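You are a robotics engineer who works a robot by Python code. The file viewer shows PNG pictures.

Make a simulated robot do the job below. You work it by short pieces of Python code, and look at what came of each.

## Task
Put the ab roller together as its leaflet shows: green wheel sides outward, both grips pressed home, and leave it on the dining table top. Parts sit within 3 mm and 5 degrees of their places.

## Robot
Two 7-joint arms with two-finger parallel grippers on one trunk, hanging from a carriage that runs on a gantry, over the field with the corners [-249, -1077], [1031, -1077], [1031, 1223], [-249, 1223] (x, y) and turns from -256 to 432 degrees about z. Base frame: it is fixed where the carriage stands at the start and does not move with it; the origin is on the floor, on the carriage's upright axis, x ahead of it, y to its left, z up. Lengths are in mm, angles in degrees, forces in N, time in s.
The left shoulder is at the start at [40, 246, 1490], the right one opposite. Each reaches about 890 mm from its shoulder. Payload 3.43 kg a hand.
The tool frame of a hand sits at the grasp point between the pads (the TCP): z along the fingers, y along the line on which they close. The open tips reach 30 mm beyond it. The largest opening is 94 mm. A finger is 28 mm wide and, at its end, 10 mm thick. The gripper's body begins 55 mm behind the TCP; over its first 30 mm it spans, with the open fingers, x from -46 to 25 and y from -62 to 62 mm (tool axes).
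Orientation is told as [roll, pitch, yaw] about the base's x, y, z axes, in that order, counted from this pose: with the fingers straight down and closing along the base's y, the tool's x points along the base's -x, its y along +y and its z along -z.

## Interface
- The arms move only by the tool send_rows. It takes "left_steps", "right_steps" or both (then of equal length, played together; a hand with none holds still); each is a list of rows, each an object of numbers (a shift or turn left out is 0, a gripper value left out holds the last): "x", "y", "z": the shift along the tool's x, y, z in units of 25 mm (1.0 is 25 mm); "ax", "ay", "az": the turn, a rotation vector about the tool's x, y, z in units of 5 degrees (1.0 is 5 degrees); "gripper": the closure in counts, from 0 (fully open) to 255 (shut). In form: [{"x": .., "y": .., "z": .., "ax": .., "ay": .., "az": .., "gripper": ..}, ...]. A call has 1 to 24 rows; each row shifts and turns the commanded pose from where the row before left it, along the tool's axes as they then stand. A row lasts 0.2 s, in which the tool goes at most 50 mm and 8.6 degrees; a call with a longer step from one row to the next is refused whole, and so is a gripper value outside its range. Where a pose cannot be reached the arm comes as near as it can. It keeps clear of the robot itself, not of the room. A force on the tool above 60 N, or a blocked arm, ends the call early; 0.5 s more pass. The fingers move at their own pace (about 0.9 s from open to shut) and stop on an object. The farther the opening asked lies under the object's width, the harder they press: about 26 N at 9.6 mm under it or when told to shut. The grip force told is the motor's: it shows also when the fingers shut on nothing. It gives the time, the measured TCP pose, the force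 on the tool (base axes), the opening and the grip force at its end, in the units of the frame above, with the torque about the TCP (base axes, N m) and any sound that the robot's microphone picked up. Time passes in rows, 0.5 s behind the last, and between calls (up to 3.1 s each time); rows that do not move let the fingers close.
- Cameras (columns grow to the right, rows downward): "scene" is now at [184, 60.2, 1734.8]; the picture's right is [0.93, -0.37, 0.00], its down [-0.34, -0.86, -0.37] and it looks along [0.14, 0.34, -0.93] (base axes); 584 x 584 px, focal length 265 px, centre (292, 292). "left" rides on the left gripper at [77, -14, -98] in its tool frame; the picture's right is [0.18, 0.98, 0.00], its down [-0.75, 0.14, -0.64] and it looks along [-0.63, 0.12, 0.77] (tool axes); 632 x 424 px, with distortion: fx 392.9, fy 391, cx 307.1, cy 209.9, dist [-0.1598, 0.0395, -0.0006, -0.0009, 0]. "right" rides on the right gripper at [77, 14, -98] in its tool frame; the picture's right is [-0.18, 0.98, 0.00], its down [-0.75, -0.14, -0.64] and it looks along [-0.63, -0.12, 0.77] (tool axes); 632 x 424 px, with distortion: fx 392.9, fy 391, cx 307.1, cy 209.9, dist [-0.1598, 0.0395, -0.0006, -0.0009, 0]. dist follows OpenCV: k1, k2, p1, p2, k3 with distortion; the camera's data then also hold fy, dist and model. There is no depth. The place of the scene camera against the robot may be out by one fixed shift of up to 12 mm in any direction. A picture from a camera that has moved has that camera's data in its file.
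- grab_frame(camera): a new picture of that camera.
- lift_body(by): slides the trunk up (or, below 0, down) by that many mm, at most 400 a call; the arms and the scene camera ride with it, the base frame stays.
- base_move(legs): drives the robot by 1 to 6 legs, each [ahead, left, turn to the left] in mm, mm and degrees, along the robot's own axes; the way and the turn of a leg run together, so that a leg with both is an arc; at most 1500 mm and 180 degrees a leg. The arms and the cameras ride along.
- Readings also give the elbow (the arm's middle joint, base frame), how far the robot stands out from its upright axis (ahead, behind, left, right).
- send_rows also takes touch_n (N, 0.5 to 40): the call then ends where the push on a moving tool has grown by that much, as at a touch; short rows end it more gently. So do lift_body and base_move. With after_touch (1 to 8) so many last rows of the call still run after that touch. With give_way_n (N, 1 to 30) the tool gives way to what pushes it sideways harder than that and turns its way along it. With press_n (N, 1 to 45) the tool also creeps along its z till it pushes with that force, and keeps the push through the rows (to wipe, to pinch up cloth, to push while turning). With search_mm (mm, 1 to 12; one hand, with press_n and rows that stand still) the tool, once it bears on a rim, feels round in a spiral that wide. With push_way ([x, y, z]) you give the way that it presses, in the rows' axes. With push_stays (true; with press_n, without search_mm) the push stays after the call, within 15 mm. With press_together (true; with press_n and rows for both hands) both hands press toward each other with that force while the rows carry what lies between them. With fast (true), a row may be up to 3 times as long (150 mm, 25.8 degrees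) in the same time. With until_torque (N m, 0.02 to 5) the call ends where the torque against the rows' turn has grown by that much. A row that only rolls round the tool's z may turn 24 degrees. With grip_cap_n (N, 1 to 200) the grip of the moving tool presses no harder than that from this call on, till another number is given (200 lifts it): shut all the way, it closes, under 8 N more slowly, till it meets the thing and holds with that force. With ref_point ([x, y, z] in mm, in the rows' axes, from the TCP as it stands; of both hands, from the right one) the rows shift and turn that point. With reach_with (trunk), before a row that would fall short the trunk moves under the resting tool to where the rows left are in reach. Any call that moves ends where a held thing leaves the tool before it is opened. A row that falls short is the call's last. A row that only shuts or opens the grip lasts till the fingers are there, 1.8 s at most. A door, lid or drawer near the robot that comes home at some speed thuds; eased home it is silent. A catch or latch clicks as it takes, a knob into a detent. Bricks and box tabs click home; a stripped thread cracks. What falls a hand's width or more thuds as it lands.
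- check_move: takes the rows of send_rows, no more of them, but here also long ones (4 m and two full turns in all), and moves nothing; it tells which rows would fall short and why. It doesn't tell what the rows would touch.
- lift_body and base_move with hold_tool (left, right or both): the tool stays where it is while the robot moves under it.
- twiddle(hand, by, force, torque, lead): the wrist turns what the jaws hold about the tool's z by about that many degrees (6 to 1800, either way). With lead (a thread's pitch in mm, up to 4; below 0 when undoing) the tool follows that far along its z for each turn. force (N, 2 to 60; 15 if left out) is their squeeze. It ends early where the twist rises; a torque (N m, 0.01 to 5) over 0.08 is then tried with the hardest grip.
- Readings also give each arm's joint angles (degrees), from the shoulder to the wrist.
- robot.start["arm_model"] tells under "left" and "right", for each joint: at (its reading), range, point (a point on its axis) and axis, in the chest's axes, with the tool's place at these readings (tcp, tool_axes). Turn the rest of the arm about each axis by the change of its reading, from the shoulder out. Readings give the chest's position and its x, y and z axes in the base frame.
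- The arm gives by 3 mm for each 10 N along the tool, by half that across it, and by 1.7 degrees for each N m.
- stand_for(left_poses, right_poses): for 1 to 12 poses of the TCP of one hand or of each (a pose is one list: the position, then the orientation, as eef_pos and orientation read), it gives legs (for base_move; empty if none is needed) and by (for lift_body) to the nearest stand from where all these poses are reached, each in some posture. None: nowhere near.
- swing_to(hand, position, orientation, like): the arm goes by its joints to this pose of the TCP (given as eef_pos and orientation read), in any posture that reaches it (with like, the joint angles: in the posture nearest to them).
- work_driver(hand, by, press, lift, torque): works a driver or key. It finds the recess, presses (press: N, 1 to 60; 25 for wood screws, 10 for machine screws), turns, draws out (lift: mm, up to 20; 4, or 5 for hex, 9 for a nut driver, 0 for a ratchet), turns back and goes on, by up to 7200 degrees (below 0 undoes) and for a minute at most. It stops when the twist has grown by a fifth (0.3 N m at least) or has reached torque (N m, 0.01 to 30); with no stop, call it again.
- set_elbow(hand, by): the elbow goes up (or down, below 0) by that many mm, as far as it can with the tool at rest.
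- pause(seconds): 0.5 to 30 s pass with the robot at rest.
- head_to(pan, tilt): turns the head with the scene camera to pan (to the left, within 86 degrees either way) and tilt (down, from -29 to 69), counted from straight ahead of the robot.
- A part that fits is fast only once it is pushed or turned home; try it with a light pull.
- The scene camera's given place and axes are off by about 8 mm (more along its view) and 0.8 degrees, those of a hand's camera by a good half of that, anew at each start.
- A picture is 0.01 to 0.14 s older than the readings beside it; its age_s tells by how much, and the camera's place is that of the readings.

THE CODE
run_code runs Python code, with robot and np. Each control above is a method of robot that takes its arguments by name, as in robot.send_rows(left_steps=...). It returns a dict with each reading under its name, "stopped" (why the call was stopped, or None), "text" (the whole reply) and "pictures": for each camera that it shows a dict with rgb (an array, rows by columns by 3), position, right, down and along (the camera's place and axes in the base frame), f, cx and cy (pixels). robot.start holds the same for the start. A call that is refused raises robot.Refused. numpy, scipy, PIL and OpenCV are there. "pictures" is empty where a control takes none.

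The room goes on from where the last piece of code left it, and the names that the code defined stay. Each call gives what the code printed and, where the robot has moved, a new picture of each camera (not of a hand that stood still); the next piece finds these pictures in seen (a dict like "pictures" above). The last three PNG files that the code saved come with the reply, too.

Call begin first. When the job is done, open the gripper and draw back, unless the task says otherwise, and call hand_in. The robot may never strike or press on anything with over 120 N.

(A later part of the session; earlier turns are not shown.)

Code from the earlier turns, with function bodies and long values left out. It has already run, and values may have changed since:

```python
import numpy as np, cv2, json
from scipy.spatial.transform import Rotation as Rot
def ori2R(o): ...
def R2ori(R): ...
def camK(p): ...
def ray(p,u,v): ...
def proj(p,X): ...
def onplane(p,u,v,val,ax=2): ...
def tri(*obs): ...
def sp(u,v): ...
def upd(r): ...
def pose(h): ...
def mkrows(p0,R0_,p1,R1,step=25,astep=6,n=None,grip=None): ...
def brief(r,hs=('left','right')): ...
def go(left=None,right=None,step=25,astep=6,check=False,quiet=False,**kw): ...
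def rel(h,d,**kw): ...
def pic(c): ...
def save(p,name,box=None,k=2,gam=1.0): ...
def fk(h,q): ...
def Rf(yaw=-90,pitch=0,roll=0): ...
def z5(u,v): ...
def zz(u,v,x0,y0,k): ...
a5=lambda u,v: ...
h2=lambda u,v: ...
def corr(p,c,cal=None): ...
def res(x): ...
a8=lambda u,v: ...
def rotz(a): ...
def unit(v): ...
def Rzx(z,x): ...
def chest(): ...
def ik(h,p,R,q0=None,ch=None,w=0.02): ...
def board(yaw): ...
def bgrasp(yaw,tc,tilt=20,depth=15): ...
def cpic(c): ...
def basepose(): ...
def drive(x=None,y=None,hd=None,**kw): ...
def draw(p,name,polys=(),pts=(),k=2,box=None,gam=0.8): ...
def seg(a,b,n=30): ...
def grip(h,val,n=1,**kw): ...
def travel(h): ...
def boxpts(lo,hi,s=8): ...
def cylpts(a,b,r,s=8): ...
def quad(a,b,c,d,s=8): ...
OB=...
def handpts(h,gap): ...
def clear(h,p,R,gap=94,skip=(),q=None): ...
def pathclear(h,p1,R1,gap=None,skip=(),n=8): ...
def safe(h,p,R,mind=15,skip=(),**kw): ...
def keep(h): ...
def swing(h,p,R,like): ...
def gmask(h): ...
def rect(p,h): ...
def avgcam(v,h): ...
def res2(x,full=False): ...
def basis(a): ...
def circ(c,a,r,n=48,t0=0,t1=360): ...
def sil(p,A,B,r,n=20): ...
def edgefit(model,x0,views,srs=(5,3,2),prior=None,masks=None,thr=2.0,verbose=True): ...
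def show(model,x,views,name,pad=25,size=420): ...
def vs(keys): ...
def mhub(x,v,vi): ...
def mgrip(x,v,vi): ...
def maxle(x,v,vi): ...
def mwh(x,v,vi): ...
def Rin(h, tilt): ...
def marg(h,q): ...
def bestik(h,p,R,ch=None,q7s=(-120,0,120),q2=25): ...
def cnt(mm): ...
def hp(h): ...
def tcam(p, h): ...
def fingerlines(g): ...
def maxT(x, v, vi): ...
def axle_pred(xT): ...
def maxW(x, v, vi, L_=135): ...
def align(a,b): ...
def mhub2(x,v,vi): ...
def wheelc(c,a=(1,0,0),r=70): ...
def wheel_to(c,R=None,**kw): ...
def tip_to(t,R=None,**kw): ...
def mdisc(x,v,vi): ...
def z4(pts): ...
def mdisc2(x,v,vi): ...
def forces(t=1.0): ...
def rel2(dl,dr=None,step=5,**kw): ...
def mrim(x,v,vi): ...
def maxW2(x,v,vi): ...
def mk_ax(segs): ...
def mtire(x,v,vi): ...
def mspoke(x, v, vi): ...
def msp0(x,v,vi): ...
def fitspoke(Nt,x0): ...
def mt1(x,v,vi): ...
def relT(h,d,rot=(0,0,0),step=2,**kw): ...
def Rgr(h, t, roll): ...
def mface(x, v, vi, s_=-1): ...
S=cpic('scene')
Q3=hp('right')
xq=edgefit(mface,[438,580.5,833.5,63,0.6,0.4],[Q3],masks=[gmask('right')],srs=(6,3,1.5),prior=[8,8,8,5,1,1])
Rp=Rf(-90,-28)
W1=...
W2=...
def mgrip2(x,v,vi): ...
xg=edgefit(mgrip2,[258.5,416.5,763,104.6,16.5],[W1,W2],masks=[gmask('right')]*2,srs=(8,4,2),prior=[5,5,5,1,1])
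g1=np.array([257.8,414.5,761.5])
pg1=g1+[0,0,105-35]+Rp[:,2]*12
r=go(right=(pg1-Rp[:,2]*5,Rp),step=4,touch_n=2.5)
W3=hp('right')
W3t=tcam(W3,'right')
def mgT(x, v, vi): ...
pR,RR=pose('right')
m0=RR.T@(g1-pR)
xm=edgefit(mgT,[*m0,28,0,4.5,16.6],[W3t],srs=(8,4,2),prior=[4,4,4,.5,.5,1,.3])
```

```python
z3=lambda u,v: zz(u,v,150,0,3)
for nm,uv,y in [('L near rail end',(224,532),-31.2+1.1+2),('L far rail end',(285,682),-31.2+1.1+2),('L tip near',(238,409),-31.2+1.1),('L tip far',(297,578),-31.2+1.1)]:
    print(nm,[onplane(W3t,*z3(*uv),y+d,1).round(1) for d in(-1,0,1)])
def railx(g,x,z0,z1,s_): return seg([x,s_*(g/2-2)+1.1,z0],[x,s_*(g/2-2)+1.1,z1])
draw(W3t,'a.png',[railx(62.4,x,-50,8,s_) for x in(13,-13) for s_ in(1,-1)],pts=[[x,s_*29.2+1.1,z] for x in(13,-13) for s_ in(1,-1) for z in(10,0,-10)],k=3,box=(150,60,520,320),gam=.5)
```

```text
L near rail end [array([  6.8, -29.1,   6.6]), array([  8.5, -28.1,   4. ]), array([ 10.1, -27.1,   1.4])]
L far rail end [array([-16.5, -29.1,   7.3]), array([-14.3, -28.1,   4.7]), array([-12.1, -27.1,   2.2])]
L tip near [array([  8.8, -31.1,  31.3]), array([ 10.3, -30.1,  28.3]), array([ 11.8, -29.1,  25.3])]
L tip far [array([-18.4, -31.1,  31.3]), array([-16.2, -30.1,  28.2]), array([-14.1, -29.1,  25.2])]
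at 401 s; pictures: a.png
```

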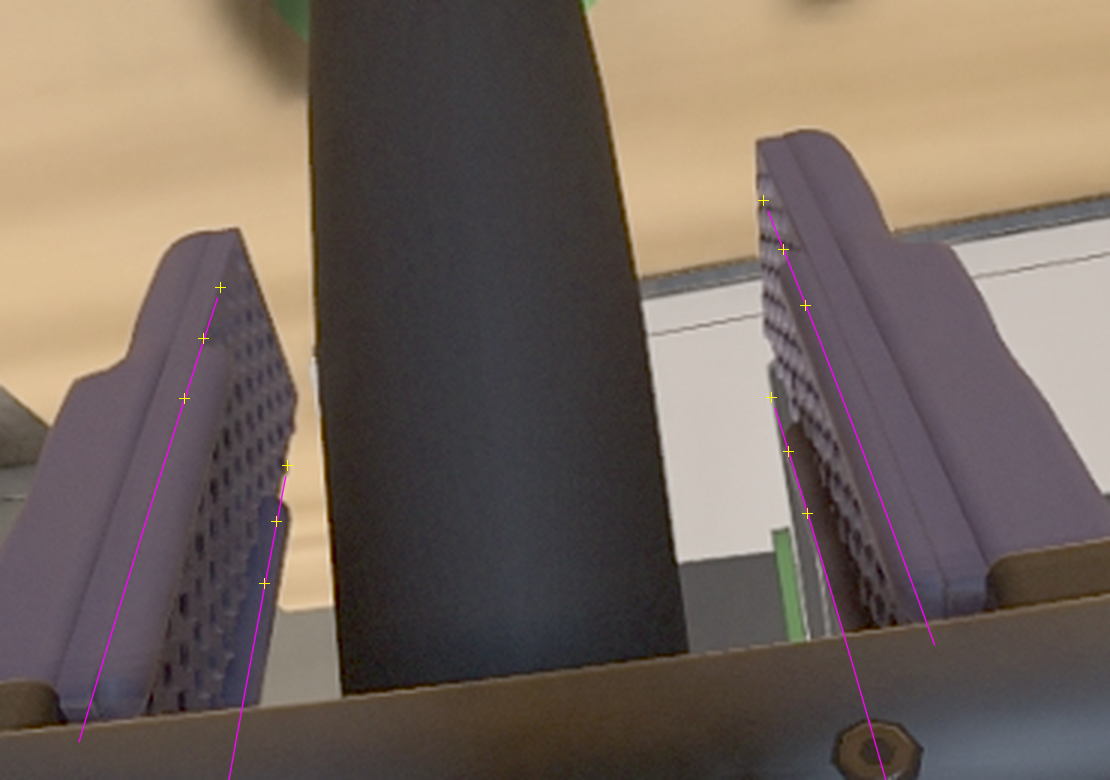

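```python
ch=chest()
for z in (895,930):
  for roll in (25,45,70,90):
    o=[]
    for h,x in (('right',290),('right',385),('left',550),('left',645)):
        q,e,pts=ik(h,[x,581,z],Rgr(h,0,roll),q0=[5,45,-30,70,-55,25,165-roll],ch=ch,w=.06);o+=[q,e]
    print(z,roll,*o)
print(ik('right',g1+[0,0,62],Rf(-90,0))[:2],ik('right',g1+[0,0,150],Rf(-90,0))[:2])
```

```text
895 25 [ 21.  33. -50.  55. -68.  55. 137.] 0.2 [ 16.  24. -42.  59. -65.  41. 141.] 0.1 [ 19.  31. -47.  57. -68.  51. 138.] 0.2 [ 28.  41. -69.  54. -58.  71. 141.] 0.3
895 45 [ 21.  33. -50.  55. -68.  55. 117.] 0.2 [ 16.  24. -42.  59. -65.  41. 121.] 0.1 [ 19.  31. -47.  57. -68.  51. 118.] 0.2 [ 28.  41. -69.  54. -58.  71. 121.] 0.3
895 70 [ 21.  33. -50.  55. -68.  55.  92.] 0.2 [ 16.  24. -42.  59. -65.  41.  96.] 0.1 [ 19.  31. -47.  57. -68.  51.  93.] 0.2 [ 28.  41. -69.  54. -58.  71.  96.] 0.3
895 90 [ 21.  33. -50.  55. -68.  55.  72.] 0.2 [ 16.  24. -42.  59. -65.  41.  76.] 0.1 [ 19.  31. -47.  57. -68.  51.  73.] 0.2 [ 28.  41. -69.  54. -58.  71.  76.] 0.3
930 25 [ 14.  35. -38.  66. -71.  47. 142.] 0.1 [ 12.  26. -36.  71. -64.  36. 147.] 0.0 [ 13.  33. -36.  68. -69.  44. 143.] 0.1 [ 22.  43. -50.  60. -72.  61. 136.] 0.2
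930 45 [ 14.  35. -38.  66. -71.  47. 122.] 0.1 [ 12.  26. -36.  71. -64.  36. 127.] 0.0 [ 13.  33. -36.  68. -69.  44. 123.] 0.1 [ 22.  43. -50.  60. -72.  61. 116.] 0.2
930 70 [ 14.  35. -38.  66. -71.  47.  97.] 0.1 [ 12.  26. -36.  71. -64.  36. 102.] 0.0 [ 13.  33. -36.  68. -69.  44.  98.] 0.1 [ 22.  43. -50.  60. -72.  61.  91.] 0.2
930 90 [ 14.  35. -38.  66. -71.  47.  77.] 0.1 [ 12.  26. -36.  71. -64.  36.  82.] 0.0 [ 13.  33. -36.  68. -69.  44.  78.] 0.1 [ 22.  43. -50.  60. -72.  61.  71.] 0.2
(array([ 26.,   5., -14.,  55., -44., -75.,  54.]), 0.0) (array([ 19.,  -4.,  -1.,  77., -29., -96.,  31.]), 0.0)
at 401 s; pictures: none, as the robot has not moved
```

```python
pR,RR=pose('right')
rel('right',[0,8,50],step=8)
Rv=Rf(-90,0)
r=go(right=(g1+[0,0,112],Rv),step=6,astep=3)
W4t=tcam(pic('right'),'right')
def mgV(x,v,vi):  # upright grip in the tool frame: collar back face centre x[:3], slopes
    a=unit([np.radians(x[3]),np.radians(x[4]),1]);b=x[:3];d=np.array(v['position'])-b
    aa,e1,e2=basis(a);ph=np.degrees(np.arctan2(d@e2,d@e1))
    return [circ(b+a*4.5,a,22,30,ph-65,ph+65),circ(b,a,22,16,ph+85,ph+125),circ(b,a,22,16,ph-125,ph-85)]+sil(v,b-a*32,b-a*55,16.9,20)
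pR,RR=pose('right');m0=RR.T@(g1+[0,0,4.5]-pR);print(m0)
xm=edgefit(mgV,[*m0,0,0],[W4t],srs=(8,4,2),prior=[5,5,5,.4,.4]);draw(W4t,'a.png',mgV(xm,W4t,0),k=3,box=(150,0,500,320),gam=.55)
```

```text
right [257.4, 418.7, 873.3] [0.1, -28.2, -89.8] F [0.7, -0.8, -0.5] T [-0.03, -0.02, 0.04] gap 62.4 0.1 q [15.8, 25.6, -38.7, 88.1, -23.3, -59.7, 64.3]
right [257.9, 413.1, 874.7] [-0.1, -0.2, -90.1] F [0.1, -0.2, 0.0] T [-0.02, -0.01, 0.0] gap 62.4 0.0 q [25.9, 2.6, -5.9, 62.0, -61.9, -84.5, 65.9]
[  1.78   0.09 108.69]
fit [  1.96  -0.76 111.5    0.01  -0.34] n [85] med px 0.09
at 405 s; pictures: scene, right, a.png
```

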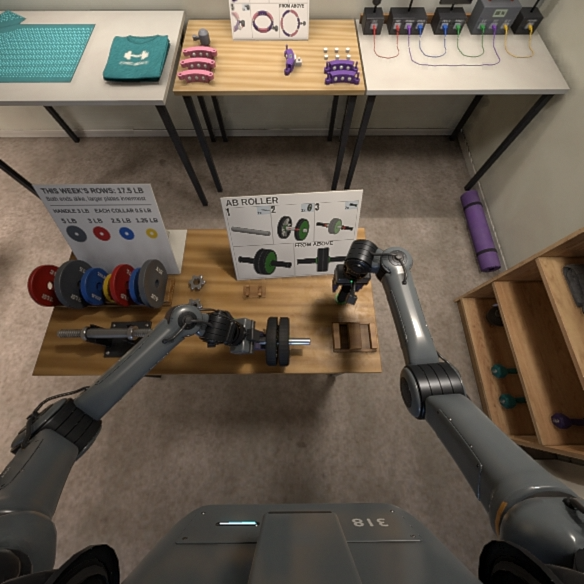

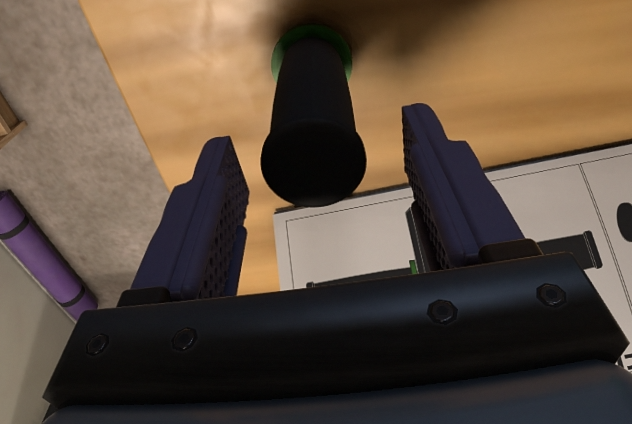

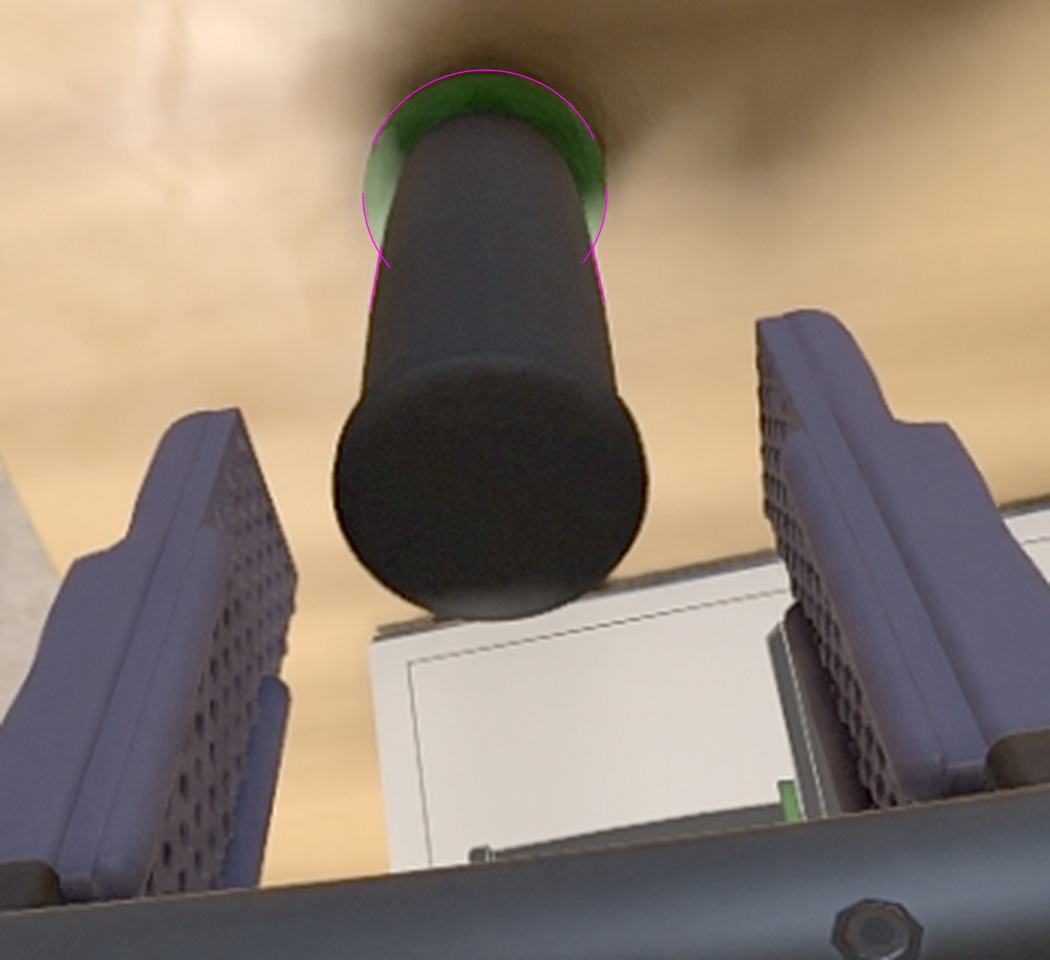

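```python
relT('right',[5,-1.8,0],step=2)
relT('right',[0,0,48],step=4,touch_n=2.5)
W5t=tcam(pic('right'),'right')
xm=edgefit(mgV,[-3,1.1,62,0,0],[W5t],srs=(8,4,2),prior=[5,5,5,.4,.4]);draw(W5t,'a.png',mgV(xm,W5t,0),k=3,box=(150,0,500,320),gam=.55)
```

```text
right [255.4, 420.0, 874.4] [-0.1, -0.2, -90.1] F [0.8, -0.2, -0.4] T [-0.03, 0.01, -0.02] gap 62.4 0.0 q [24.6, 2.4, -4.7, 63.8, -63.2, -85.5, 66.4]
right [254.6, 420.0, 825.6] [-0.1, -0.2, -90.1] F [0.9, -0.1, -0.5] T [0.02, 0.0, -0.02] gap 62.4 0.0 q [26.3, 6.6, -15.9, 55.8, -51.6, -73.8, 62.0]
fit [-5.35  2.1  65.17 -2.46 -0.4 ] n [83] med px 0.25
at 409 s; pictures: scene, right, a.png
```

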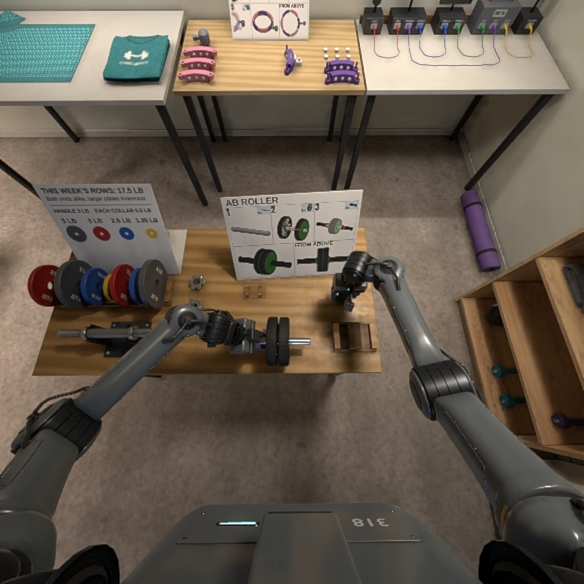

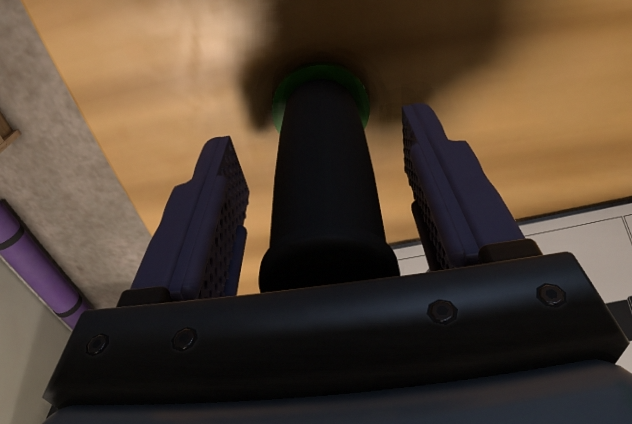

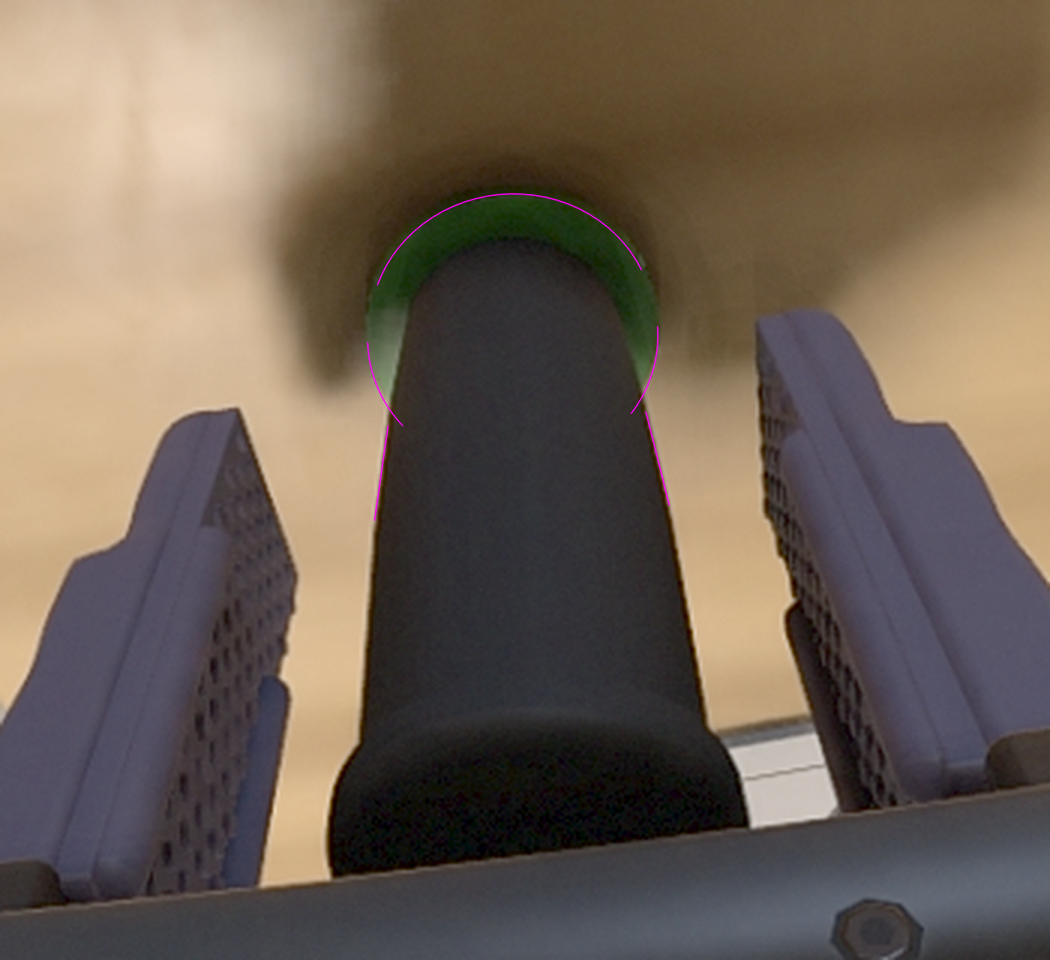

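```python
relT('right',[-0.7,0.9,0],step=2)
r=relT('right',[0,0,21],step=1,touch_n=2)
forces()
if r['stopped']: relT('right',[0,0,-1])
grip('right',cnt(42));grip('right',255,3)
forces()
W6t=tcam(pic('right'),'right')
rel('right',[0,0,15],step=3);rel('right',[0,20,45],step=8)
W7t=tcam(pic('right'),'right');del OB['g1']
save(np.hstack([W6t['rgb'][0:320,190:450],W7t['rgb'][0:320,190:450]]),'a.png',None,2.5,.5)
```

```text
right [255.5, 417.9, 826.4] [-0.1, -0.2, -90.1] F [-0.8, 0.3, 0.0] T [0.01, -0.02, 0.0] gap 62.4 0.2 q [26.3, 6.6, -16.0, 55.9, -51.5, -73.8, 62.1]
right [257.3, 417.7, 810.7] [-0.1, -0.2, -90.1] F [0.6, 0.0, 0.2] T [-0.01, 0.0, 0.01] gap 62.4 0.1 q [27.3, 7.0, -18.9, 52.4, -47.7, -70.4, 60.1]
  !! stopped in row 18 (right hand): the force on the tool changed by as much as was asked; the commanded pose now lies on the row's line, as far along as the tool got ["stopped in row 18 (right hand): the force on the tool changed by as much as was asked; the commanded pose now lies on the row's line, as far along as the tool got"]
   left [534.6, 580.7, 833.7] F [0.5, 0.3, -0.9] T [0.05, 0.01, -0.02] gap 25.1
   right [257.4, 417.6, 810.7] F [0.7, 0.1, 0.9] T [0.0, 0.01, 0.01] gap 62.4
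right [257.3, 417.6, 810.7] [-0.1, -0.2, -90.1] F [0.3, -0.6, -0.2] T [-0.01, 0.05, -0.01] gap 62.4 0.1 q [27.3, 7.0, -18.9, 52.4, -47.7, -70.4, 60.1]
right [256.9, 418.8, 811.7] [-0.1, -0.2, -90.1] F [0.0, -0.1, -0.5] T [-0.01, -0.02, 0.04] gap 42.6 0.1 q [27.2, 7.0, -18.7, 52.6, -47.9, -70.6, 60.2]
right [256.8, 418.7, 811.7] [-0.1, -0.2, -90.1] F [-0.3, 0.4, 0.0] T [0.0, 0.02, 0.01] gap 34.5 25.7 q [27.2, 7.0, -18.7, 52.7, -47.9, -70.6, 60.2]
   left [534.5, 580.7, 833.7] F [0.2, 0.0, -0.4] T [-0.02, -0.04, -0.03] gap 25.1
   right [256.8, 418.7, 811.7] F [0.3, 0.3, -0.7] T [0.01, -0.03, -0.01] gap 34.5
right [257.5, 418.3, 827.4] [-0.1, -0.2, -90.1] F [-0.1, -0.3, -1.1] T [0.03, -0.01, -0.01] gap 34.5 26.1 q [26.4, 6.5, -16.0, 55.7, -51.1, -73.9, 61.7]
right [258.0, 438.8, 871.9] [-0.1, -0.2, -90.1] F [0.1, -0.5, -0.5] T [0.01, -0.03, 0.01] gap 34.5 26.4 q [20.9, 1.3, -3.0, 68.3, -64.0, -87.6, 66.2]
at 422 s; pictures: scene, right, a.png
```

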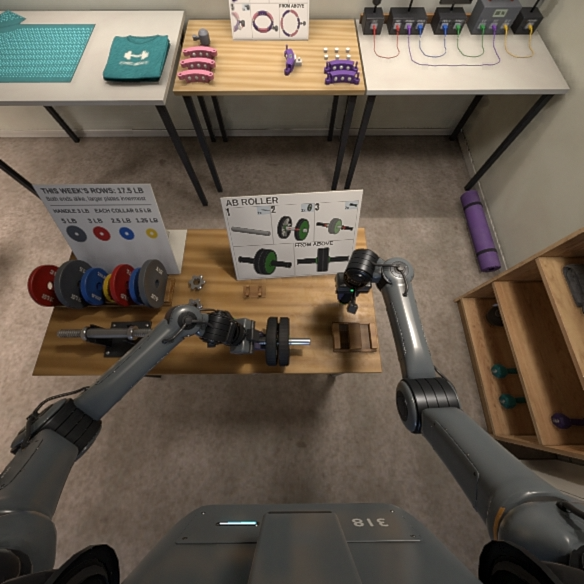

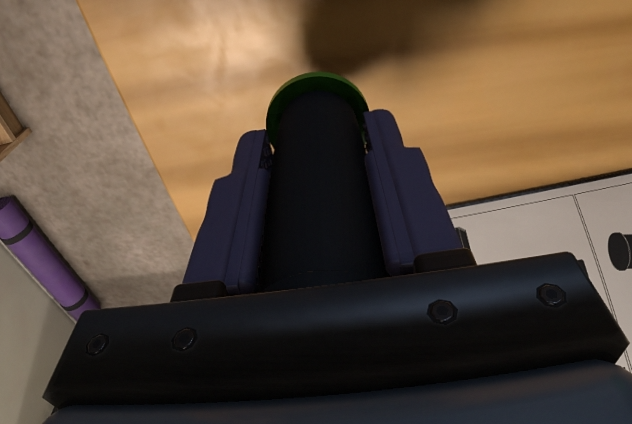

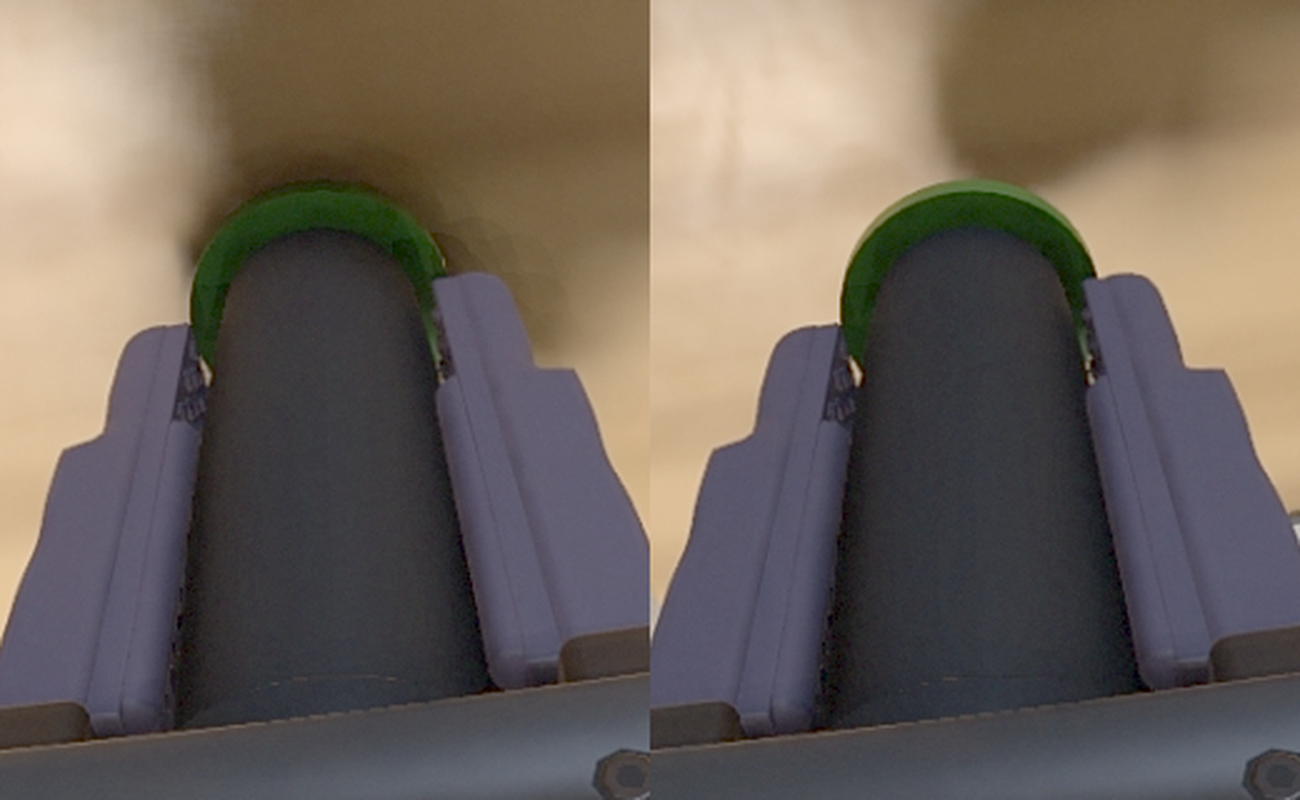

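```python
def mlw(x,v,vi): return [circ(x[:3],[-np.cos(np.radians(29)),0,np.sin(np.radians(29))],x[3],200)]
Y0=pic('left')
rel('left',[0,0,10],step=2)
forces(1);Y1=pic('left')
forces(4);Y2=pic('left')
save(np.vstack([y['rgb'][90:300,90:480] for y in(Y0,Y1,Y2)]),'a.png',None,2.2,.55)
def shift(a,b,box):
    ga,gb=[cv2.cvtColor(y['rgb'],cv2.COLOR_RGB2GRAY).astype(np.float32)[box[1]:box[3],box[0]:box[2]] for y in(a,b)]
    Wm=np.eye(2,3,dtype=np.float32);cv2.findTransformECC(ga,gb,Wm,cv2.MOTION_TRANSLATION);return Wm[:,2]
print(shift(Y0,Y1,(270,145,365,230)),shift(Y1,Y2,(270,145,365,230)),shift(Y1,Y2,(120,130,230,250)))
```

```text
left [532.9, 580.8, 844.5] [-0.1, -28.7, 178.8] F [0.3, -0.7, -1.2] T [0.0, -0.02, 0.04] gap 24.9 26.5 q [17.3, 33.7, -46.8, 90.7, -60.9, -25.6, 15.9]
   left [533.0, 581.0, 844.4] F [-0.2, -0.2, -1.5] T [-0.01, 0.02, 0.0] gap 24.9
   right [257.8, 439.1, 871.5] F [-0.6, 0.0, -0.1] T [0.0, 0.02, -0.01] gap 34.5
   left [533.1, 581.0, 844.4] F [0.1, -0.4, -0.9] T [-0.03, 0.03, 0.02] gap 24.9
   right [257.8, 439.1, 871.5] F [0.5, 0.0, -1.0] T [-0.01, 0.0, 0.01] gap 34.5
[-0.85  3.18] [0. 0.] [-0.02  0.09]
at 428 s; pictures: scene, left, a.png
```

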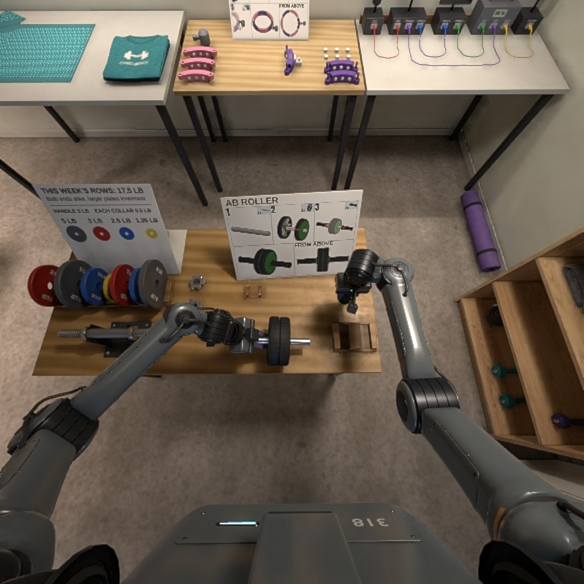

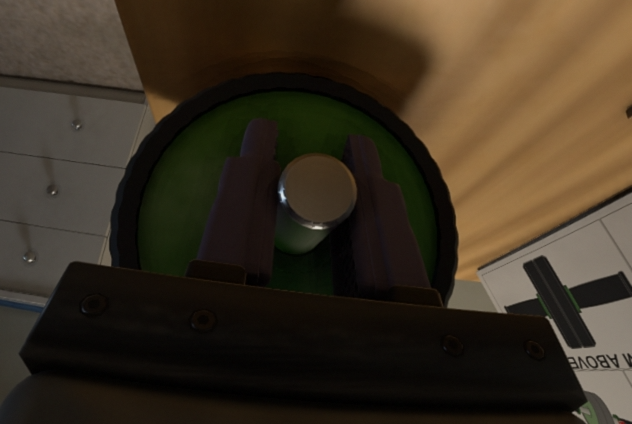

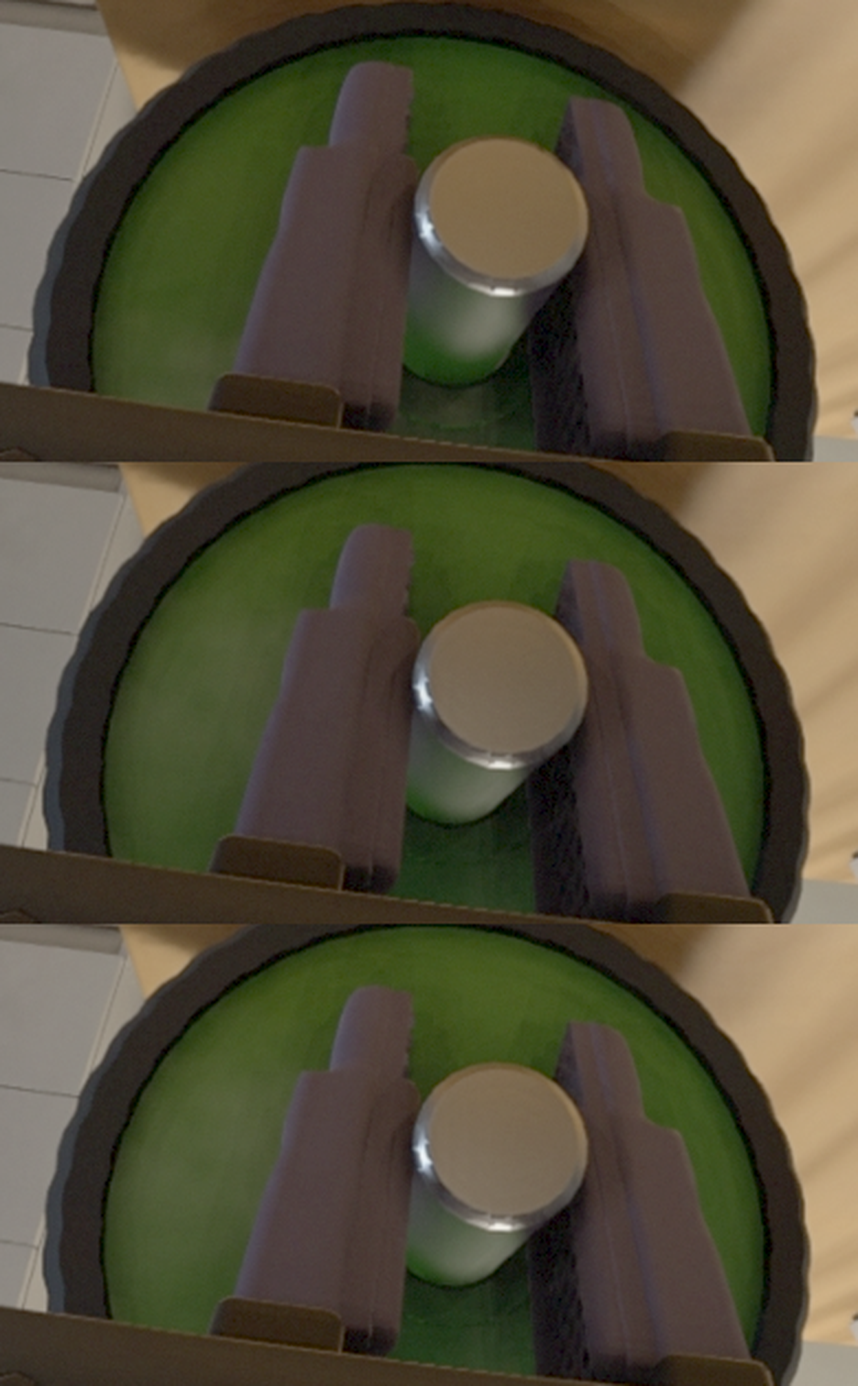

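```python
r=rel('left',[1,0,-10.5],step=1,touch_n=6)
forces(1);Y3=pic('left')
save(np.vstack([y['rgb'][90:300,90:480] for y in(Y0,Y3)]),'a.png',None,2.2,.55)
print(shift(Y0,Y3,(270,145,365,230)))
S=cpic('scene');save(S,'b.png',(230,305,350,385),10,.7)
```

```text
left [536.7, 578.9, 835.0] [-0.1, -29.2, 178.7] F [1.5, 0.6, 2.6] T [0.01, 0.21, -0.05] gap 25.3 25.5 q [17.0, 33.5, -47.0, 88.9, -59.7, -24.6, 14.0]
   left [536.6, 578.9, 834.9] F [1.6, 0.3, 2.6] T [0.01, 0.22, 0.03] gap 25.2
   right [258.2, 439.0, 871.5] F [0.3, 0.2, -0.9] T [-0.04, -0.01, 0.03] gap 34.5
[-0.23  1.23]
at 431 s; pictures: scene, left, a.png, b.png
```

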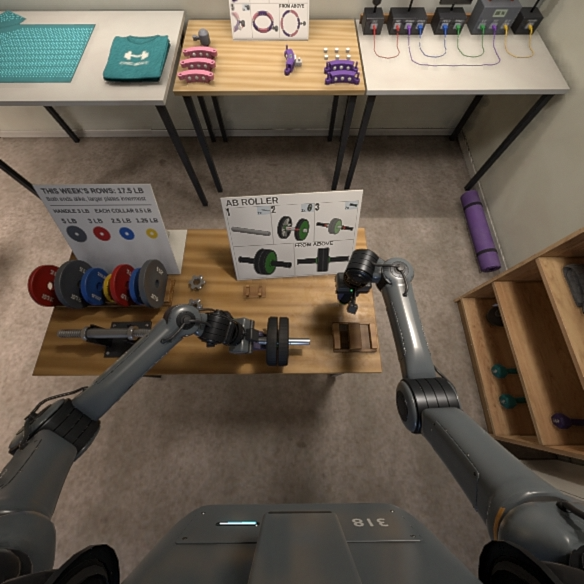

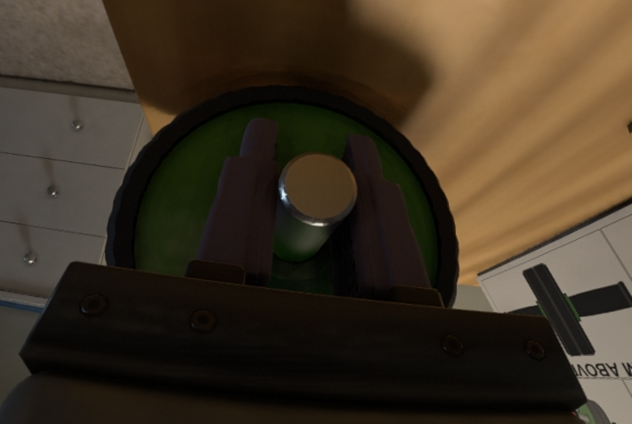

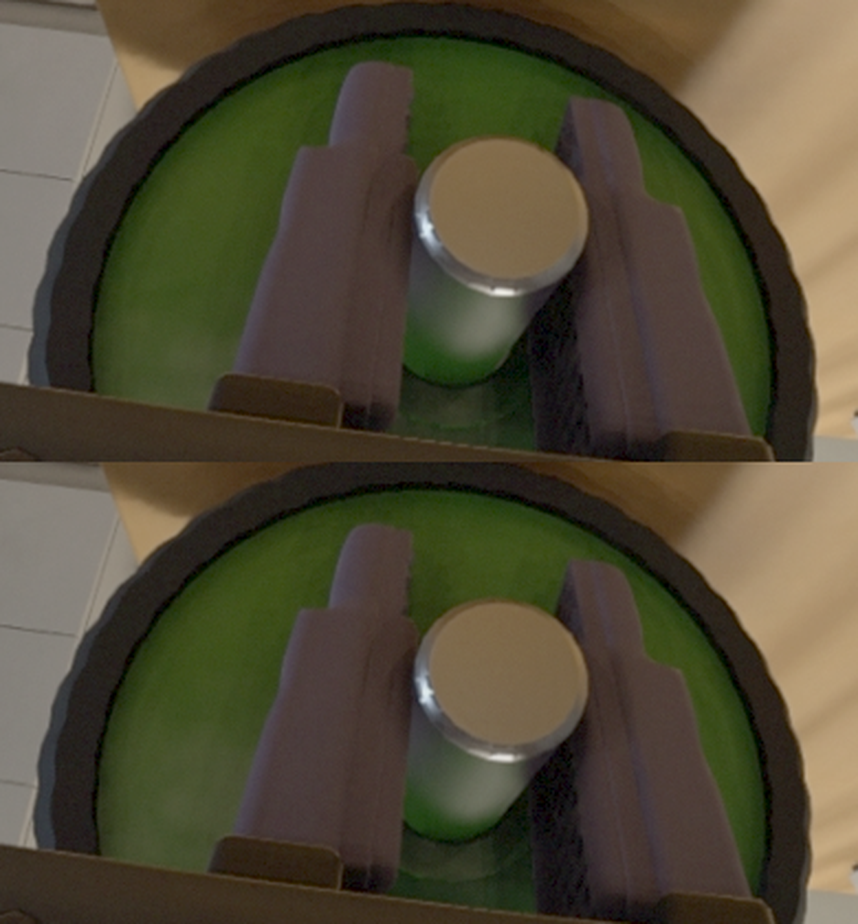

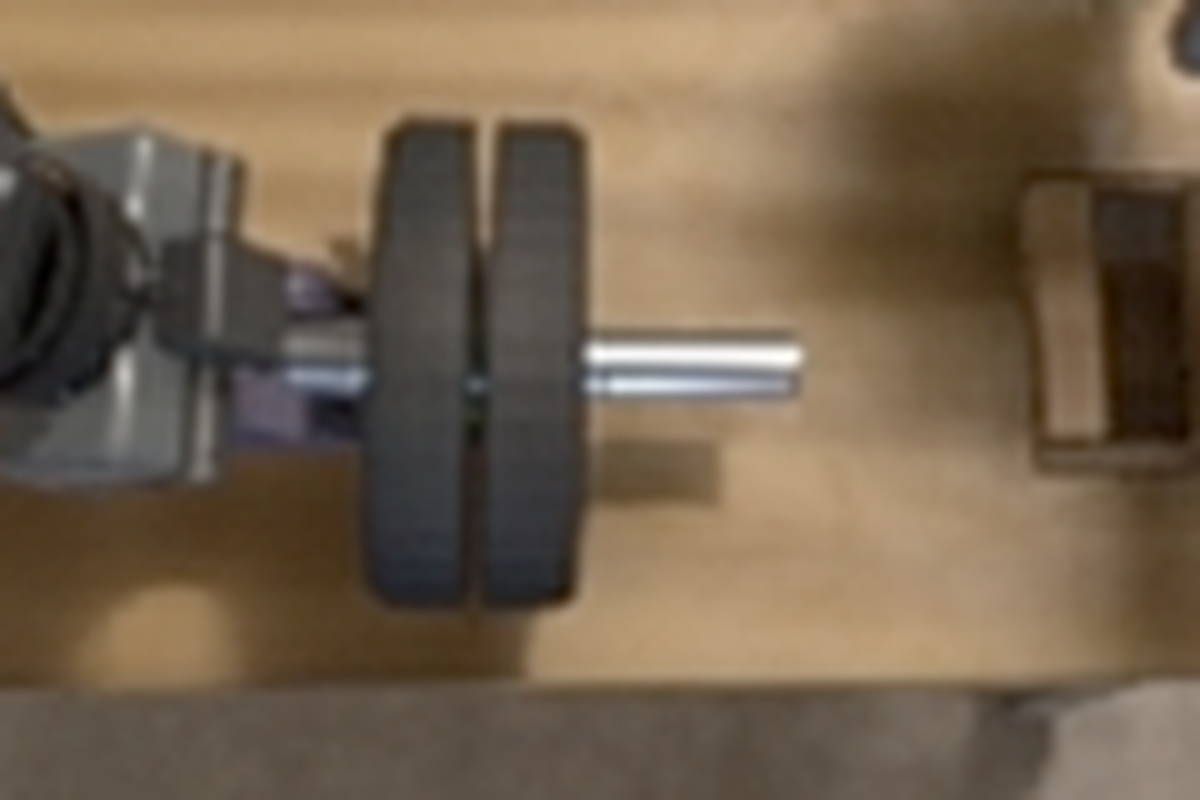

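```python
rel('left',[0,15,0.3],step=2,touch_n=4)
pL,RL=pose('left')
Ry=Rot.from_euler('y',11,degrees=True).as_matrix();Pv=np.array([498,pL[1],pL[2]-69.5])
print(Ry@np.array([-1,0,0]))
pn=Pv+Ry@(pL-Pv);Rn=Ry@RL;print(pn,R2ori(Rn),{k:round(v) for k,v in clear('left',pn,Rn,25,skip=('wA',)).items()})
r=go(left=(pn,Rn),astep=1,step=2,touch_n=6)
forces()
```

```text
left [536.3, 597.1, 835.5] [0.0, -29.2, 178.7] F [0.2, -0.2, 2.1] T [-0.07, 0.18, 0.01] gap 25.2 26.1 q [15.0, 34.6, -47.2, 91.6, -58.5, -25.4, 14.4]
[-0.98  0.    0.19]
[548.86 597.1  826.92] [  0.32 -40.2  178.51] {('table', 'fing'): 33, ('table', 'cam'): 59, ('g2', 'fing'): 54, ('g2', 'body'): 15}
left [545.3, 594.7, 828.0] [0.3, -37.5, 178.7] F [0.7, -0.2, -0.1] T [0.01, -0.13, -0.03] gap 25.2 25.4 q [12.6, 36.1, -44.8, 88.0, -55.7, -14.2, 8.1]
  !! stopped in row 11 (left hand): the force on the tool changed by as much as was asked; the commanded pose now lies on the row's line, as far along as the tool got ["stopped in row 11 (left hand): the force on the tool changed by as much as was asked; the commanded pose now lies on the row's line, as far along as the tool got"]
   left [545.2, 594.8, 827.8] F [1.4, 0.2, 0.8] T [-0.02, -0.19, -0.02] gap 25.2
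   right [258.2, 439.1, 871.5] F [-1.0, 0.4, -0.2] T [-0.01, 0.02, -0.05] gap 34.5
at 437 s; pictures: scene, left
```

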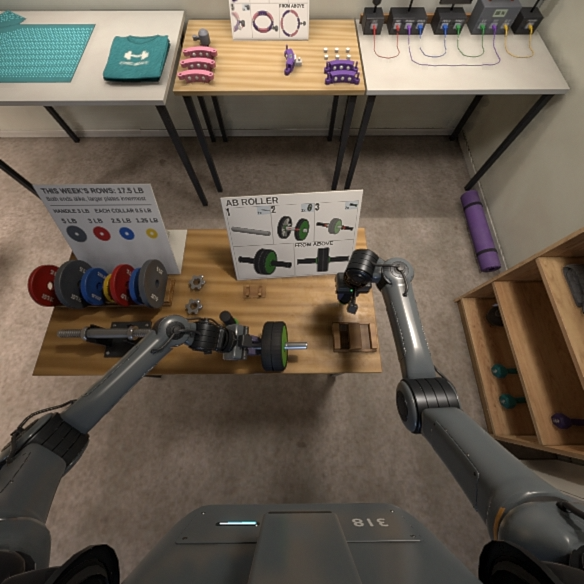

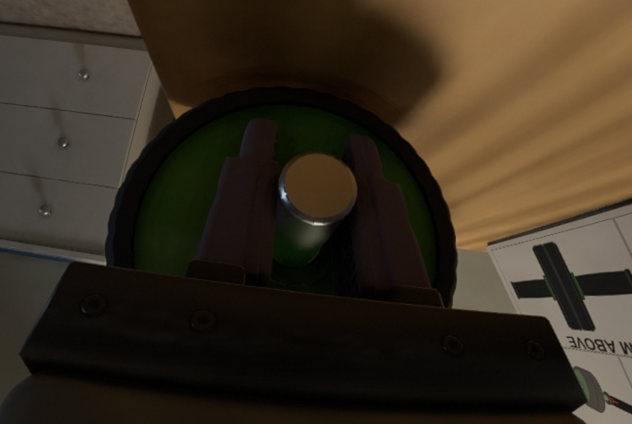

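```python
OB['wA']=cylpts([448,596,843],[508,596,835],74,6)
r=safe('right',[240,490,915],Rf(-70,-25),mind=20)
if r: r=safe('right',[215,570,945],Rgr('right',40,90),mind=20)
def Rgr2(h,t,roll):  # tool z tilted t below level in the x-z plane, rolled about its own z
    s_=1 if h=='right' else -1;R=Rin(h,t);return Rot.from_rotvec(R[:,2]*np.radians(-roll*s_)).as_matrix()@R
R1g=Rgr2('right',9,35);print(R1g)
if r: r=safe('right',[290,596,900],R1g,mind=15)
Z1=hp('right');save(Z1,'a.png',None,2,.6)
```

```text
every row is in reach
right [239.3, 489.8, 914.4] [0.0, -25.2, -70.1] F [0.3, 0.8, -0.5] T [-0.01, 0.02, 0.0] gap 34.5 26.2 q [1.2, 23.1, -15.3, 103.9, -52.0, -61.6, 54.9]
every row is in reach
right [214.6, 569.1, 947.2] [89.7, 0.2, -129.9] F [0.2, 0.0, -0.3] T [0.03, 0.01, 0.01] gap 34.5 26.1 q [-18.0, 10.8, 19.5, 87.2, -70.4, 20.5, 80.4]
[[ 0.13  0.09  0.99]
 [ 0.57 -0.82 -0.  ]
 [ 0.81  0.57 -0.16]]
clear {('rack', 'body'): 35}
every row is in reach
right [290.1, 595.8, 899.7] [74.3, 53.7, -102.5] F [-1.1, 0.0, -0.7] T [0.0, 0.02, 0.0] gap 34.5 25.7 q [9.3, 33.7, -30.7, 69.2, -71.9, 33.0, 131.3]
at 445 s; pictures: scene, right, a.png
```

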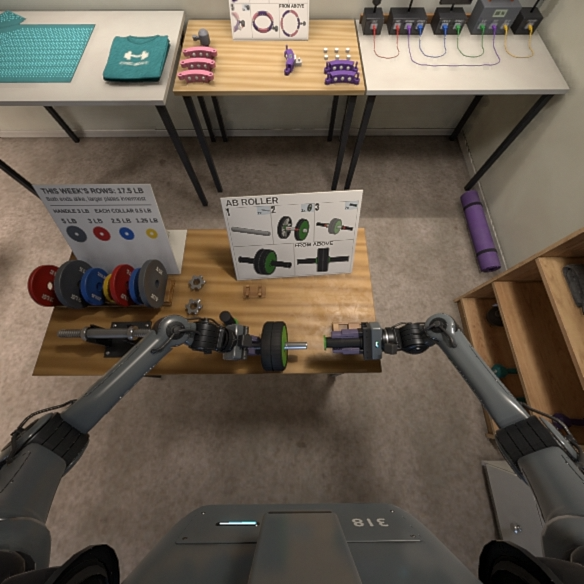

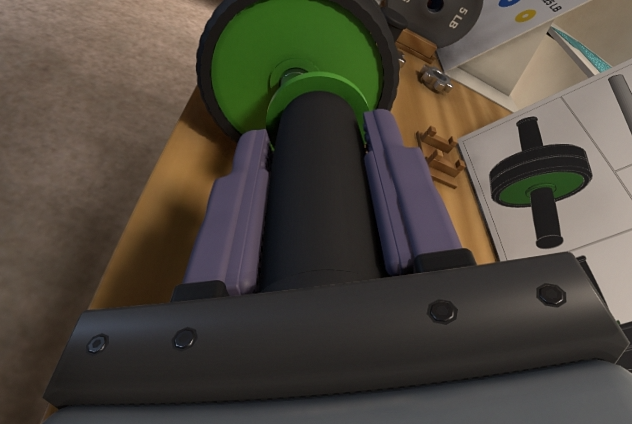

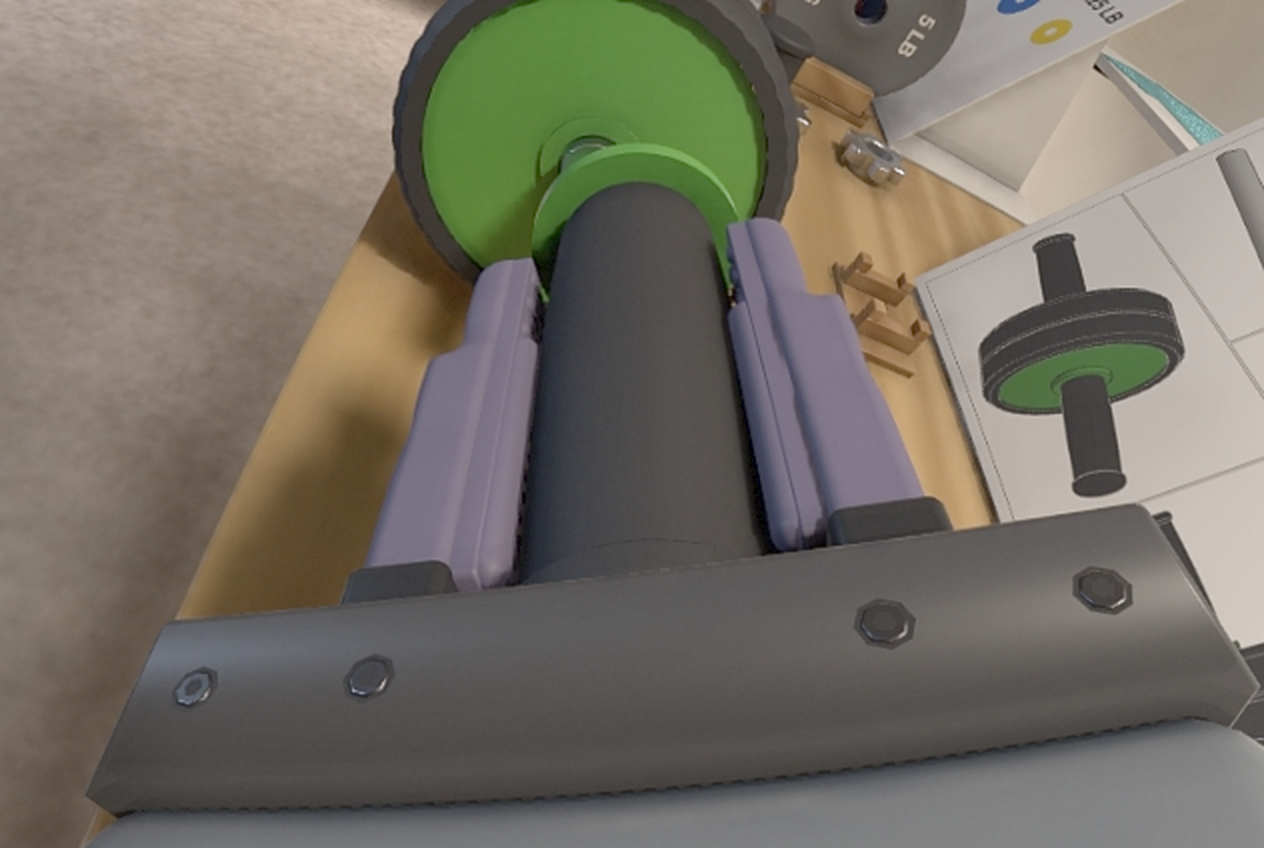

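```python
def handpts(h,gap):
    g=gap/2;cy=-14 if h=='left' else 14
    return {'fing':np.vstack([boxpts([-14,g,0],[14,g+11,30],6),boxpts([-14,-g-11,0],[14,-g,30],6),boxpts([-14,g,-55],[14,g+20,0],6),boxpts([-14,-g-20,-55],[14,-g,0],6)]),
     'body':np.vstack([boxpts([-28,-62,-115],[28,62,-55]),boxpts([-48,-24,-110],[-25,24,-55]),cylpts([0,0,-110],[0,0,-145],45),cylpts([0,0,-145],[0,0,-240],60)]),
     'cam':boxpts([58,cy-20,-122],[98,cy+20,-80])}
mg=gmask('right');mg[60:,255:385]=0;mg[100:,185:470]=0
p0=np.array([290,596,872.])
r=safe('right',p0+R1g[:,1]*45+R1g[:,0]*8,R1g,mind=10,step=10);Z2=hp('right')
r=safe('right',p0-R1g[:,1]*45+R1g[:,0]*8+[0,0,20],R1g,mind=10,step=10);Z3=hp('right')
r=safe('right',p0,R1g,mind=10,step=10);Z4=hp('right')
x0=np.array([450,597,843,66,0,8.3])
draw(Z2,'a.png',mface(x0,Z2,0),k=3,box=(100,0,500,170),gam=.6);draw(Z3,'b.png',mface(x0,Z3,0),k=3,box=(100,0,500,170),gam=.6);draw(Z4,'c.png',mface(x0,Z4,0),k=3,box=(100,0,500,170),gam=.6)
```

```text
clear {('rack', 'body'): 57}
every row is in reach
right [294.3, 564.1, 904.9] [75.0, 54.3, -102.5] F [0.2, -0.4, 0.3] T [-0.01, 0.0, 0.04] gap 34.5 26.2 q [16.0, 33.1, -36.6, 64.4, -69.7, 36.6, 133.4]
clear {('rack', 'body'): 42}
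every row is in reach
right [286.5, 638.9, 871.7] [74.6, 53.8, -102.6] F [-0.6, 0.5, -0.8] T [0.02, 0.0, -0.03] gap 34.5 26.2 q [5.8, 35.5, -35.5, 69.0, -67.1, 36.7, 128.4]
clear {('rack', 'body'): 31, ('rack', 'fing'): 46}
every row is in reach
right [291.5, 595.4, 871.4] [74.6, 53.7, -102.5] F [0.0, -0.2, 0.3] T [0.01, 0.0, 0.0] gap 34.5 26.1 q [14.1, 32.6, -39.2, 60.7, -69.2, 38.4, 127.5]
at 450 s; pictures: scene, right, a.png, b.png, c.png
```

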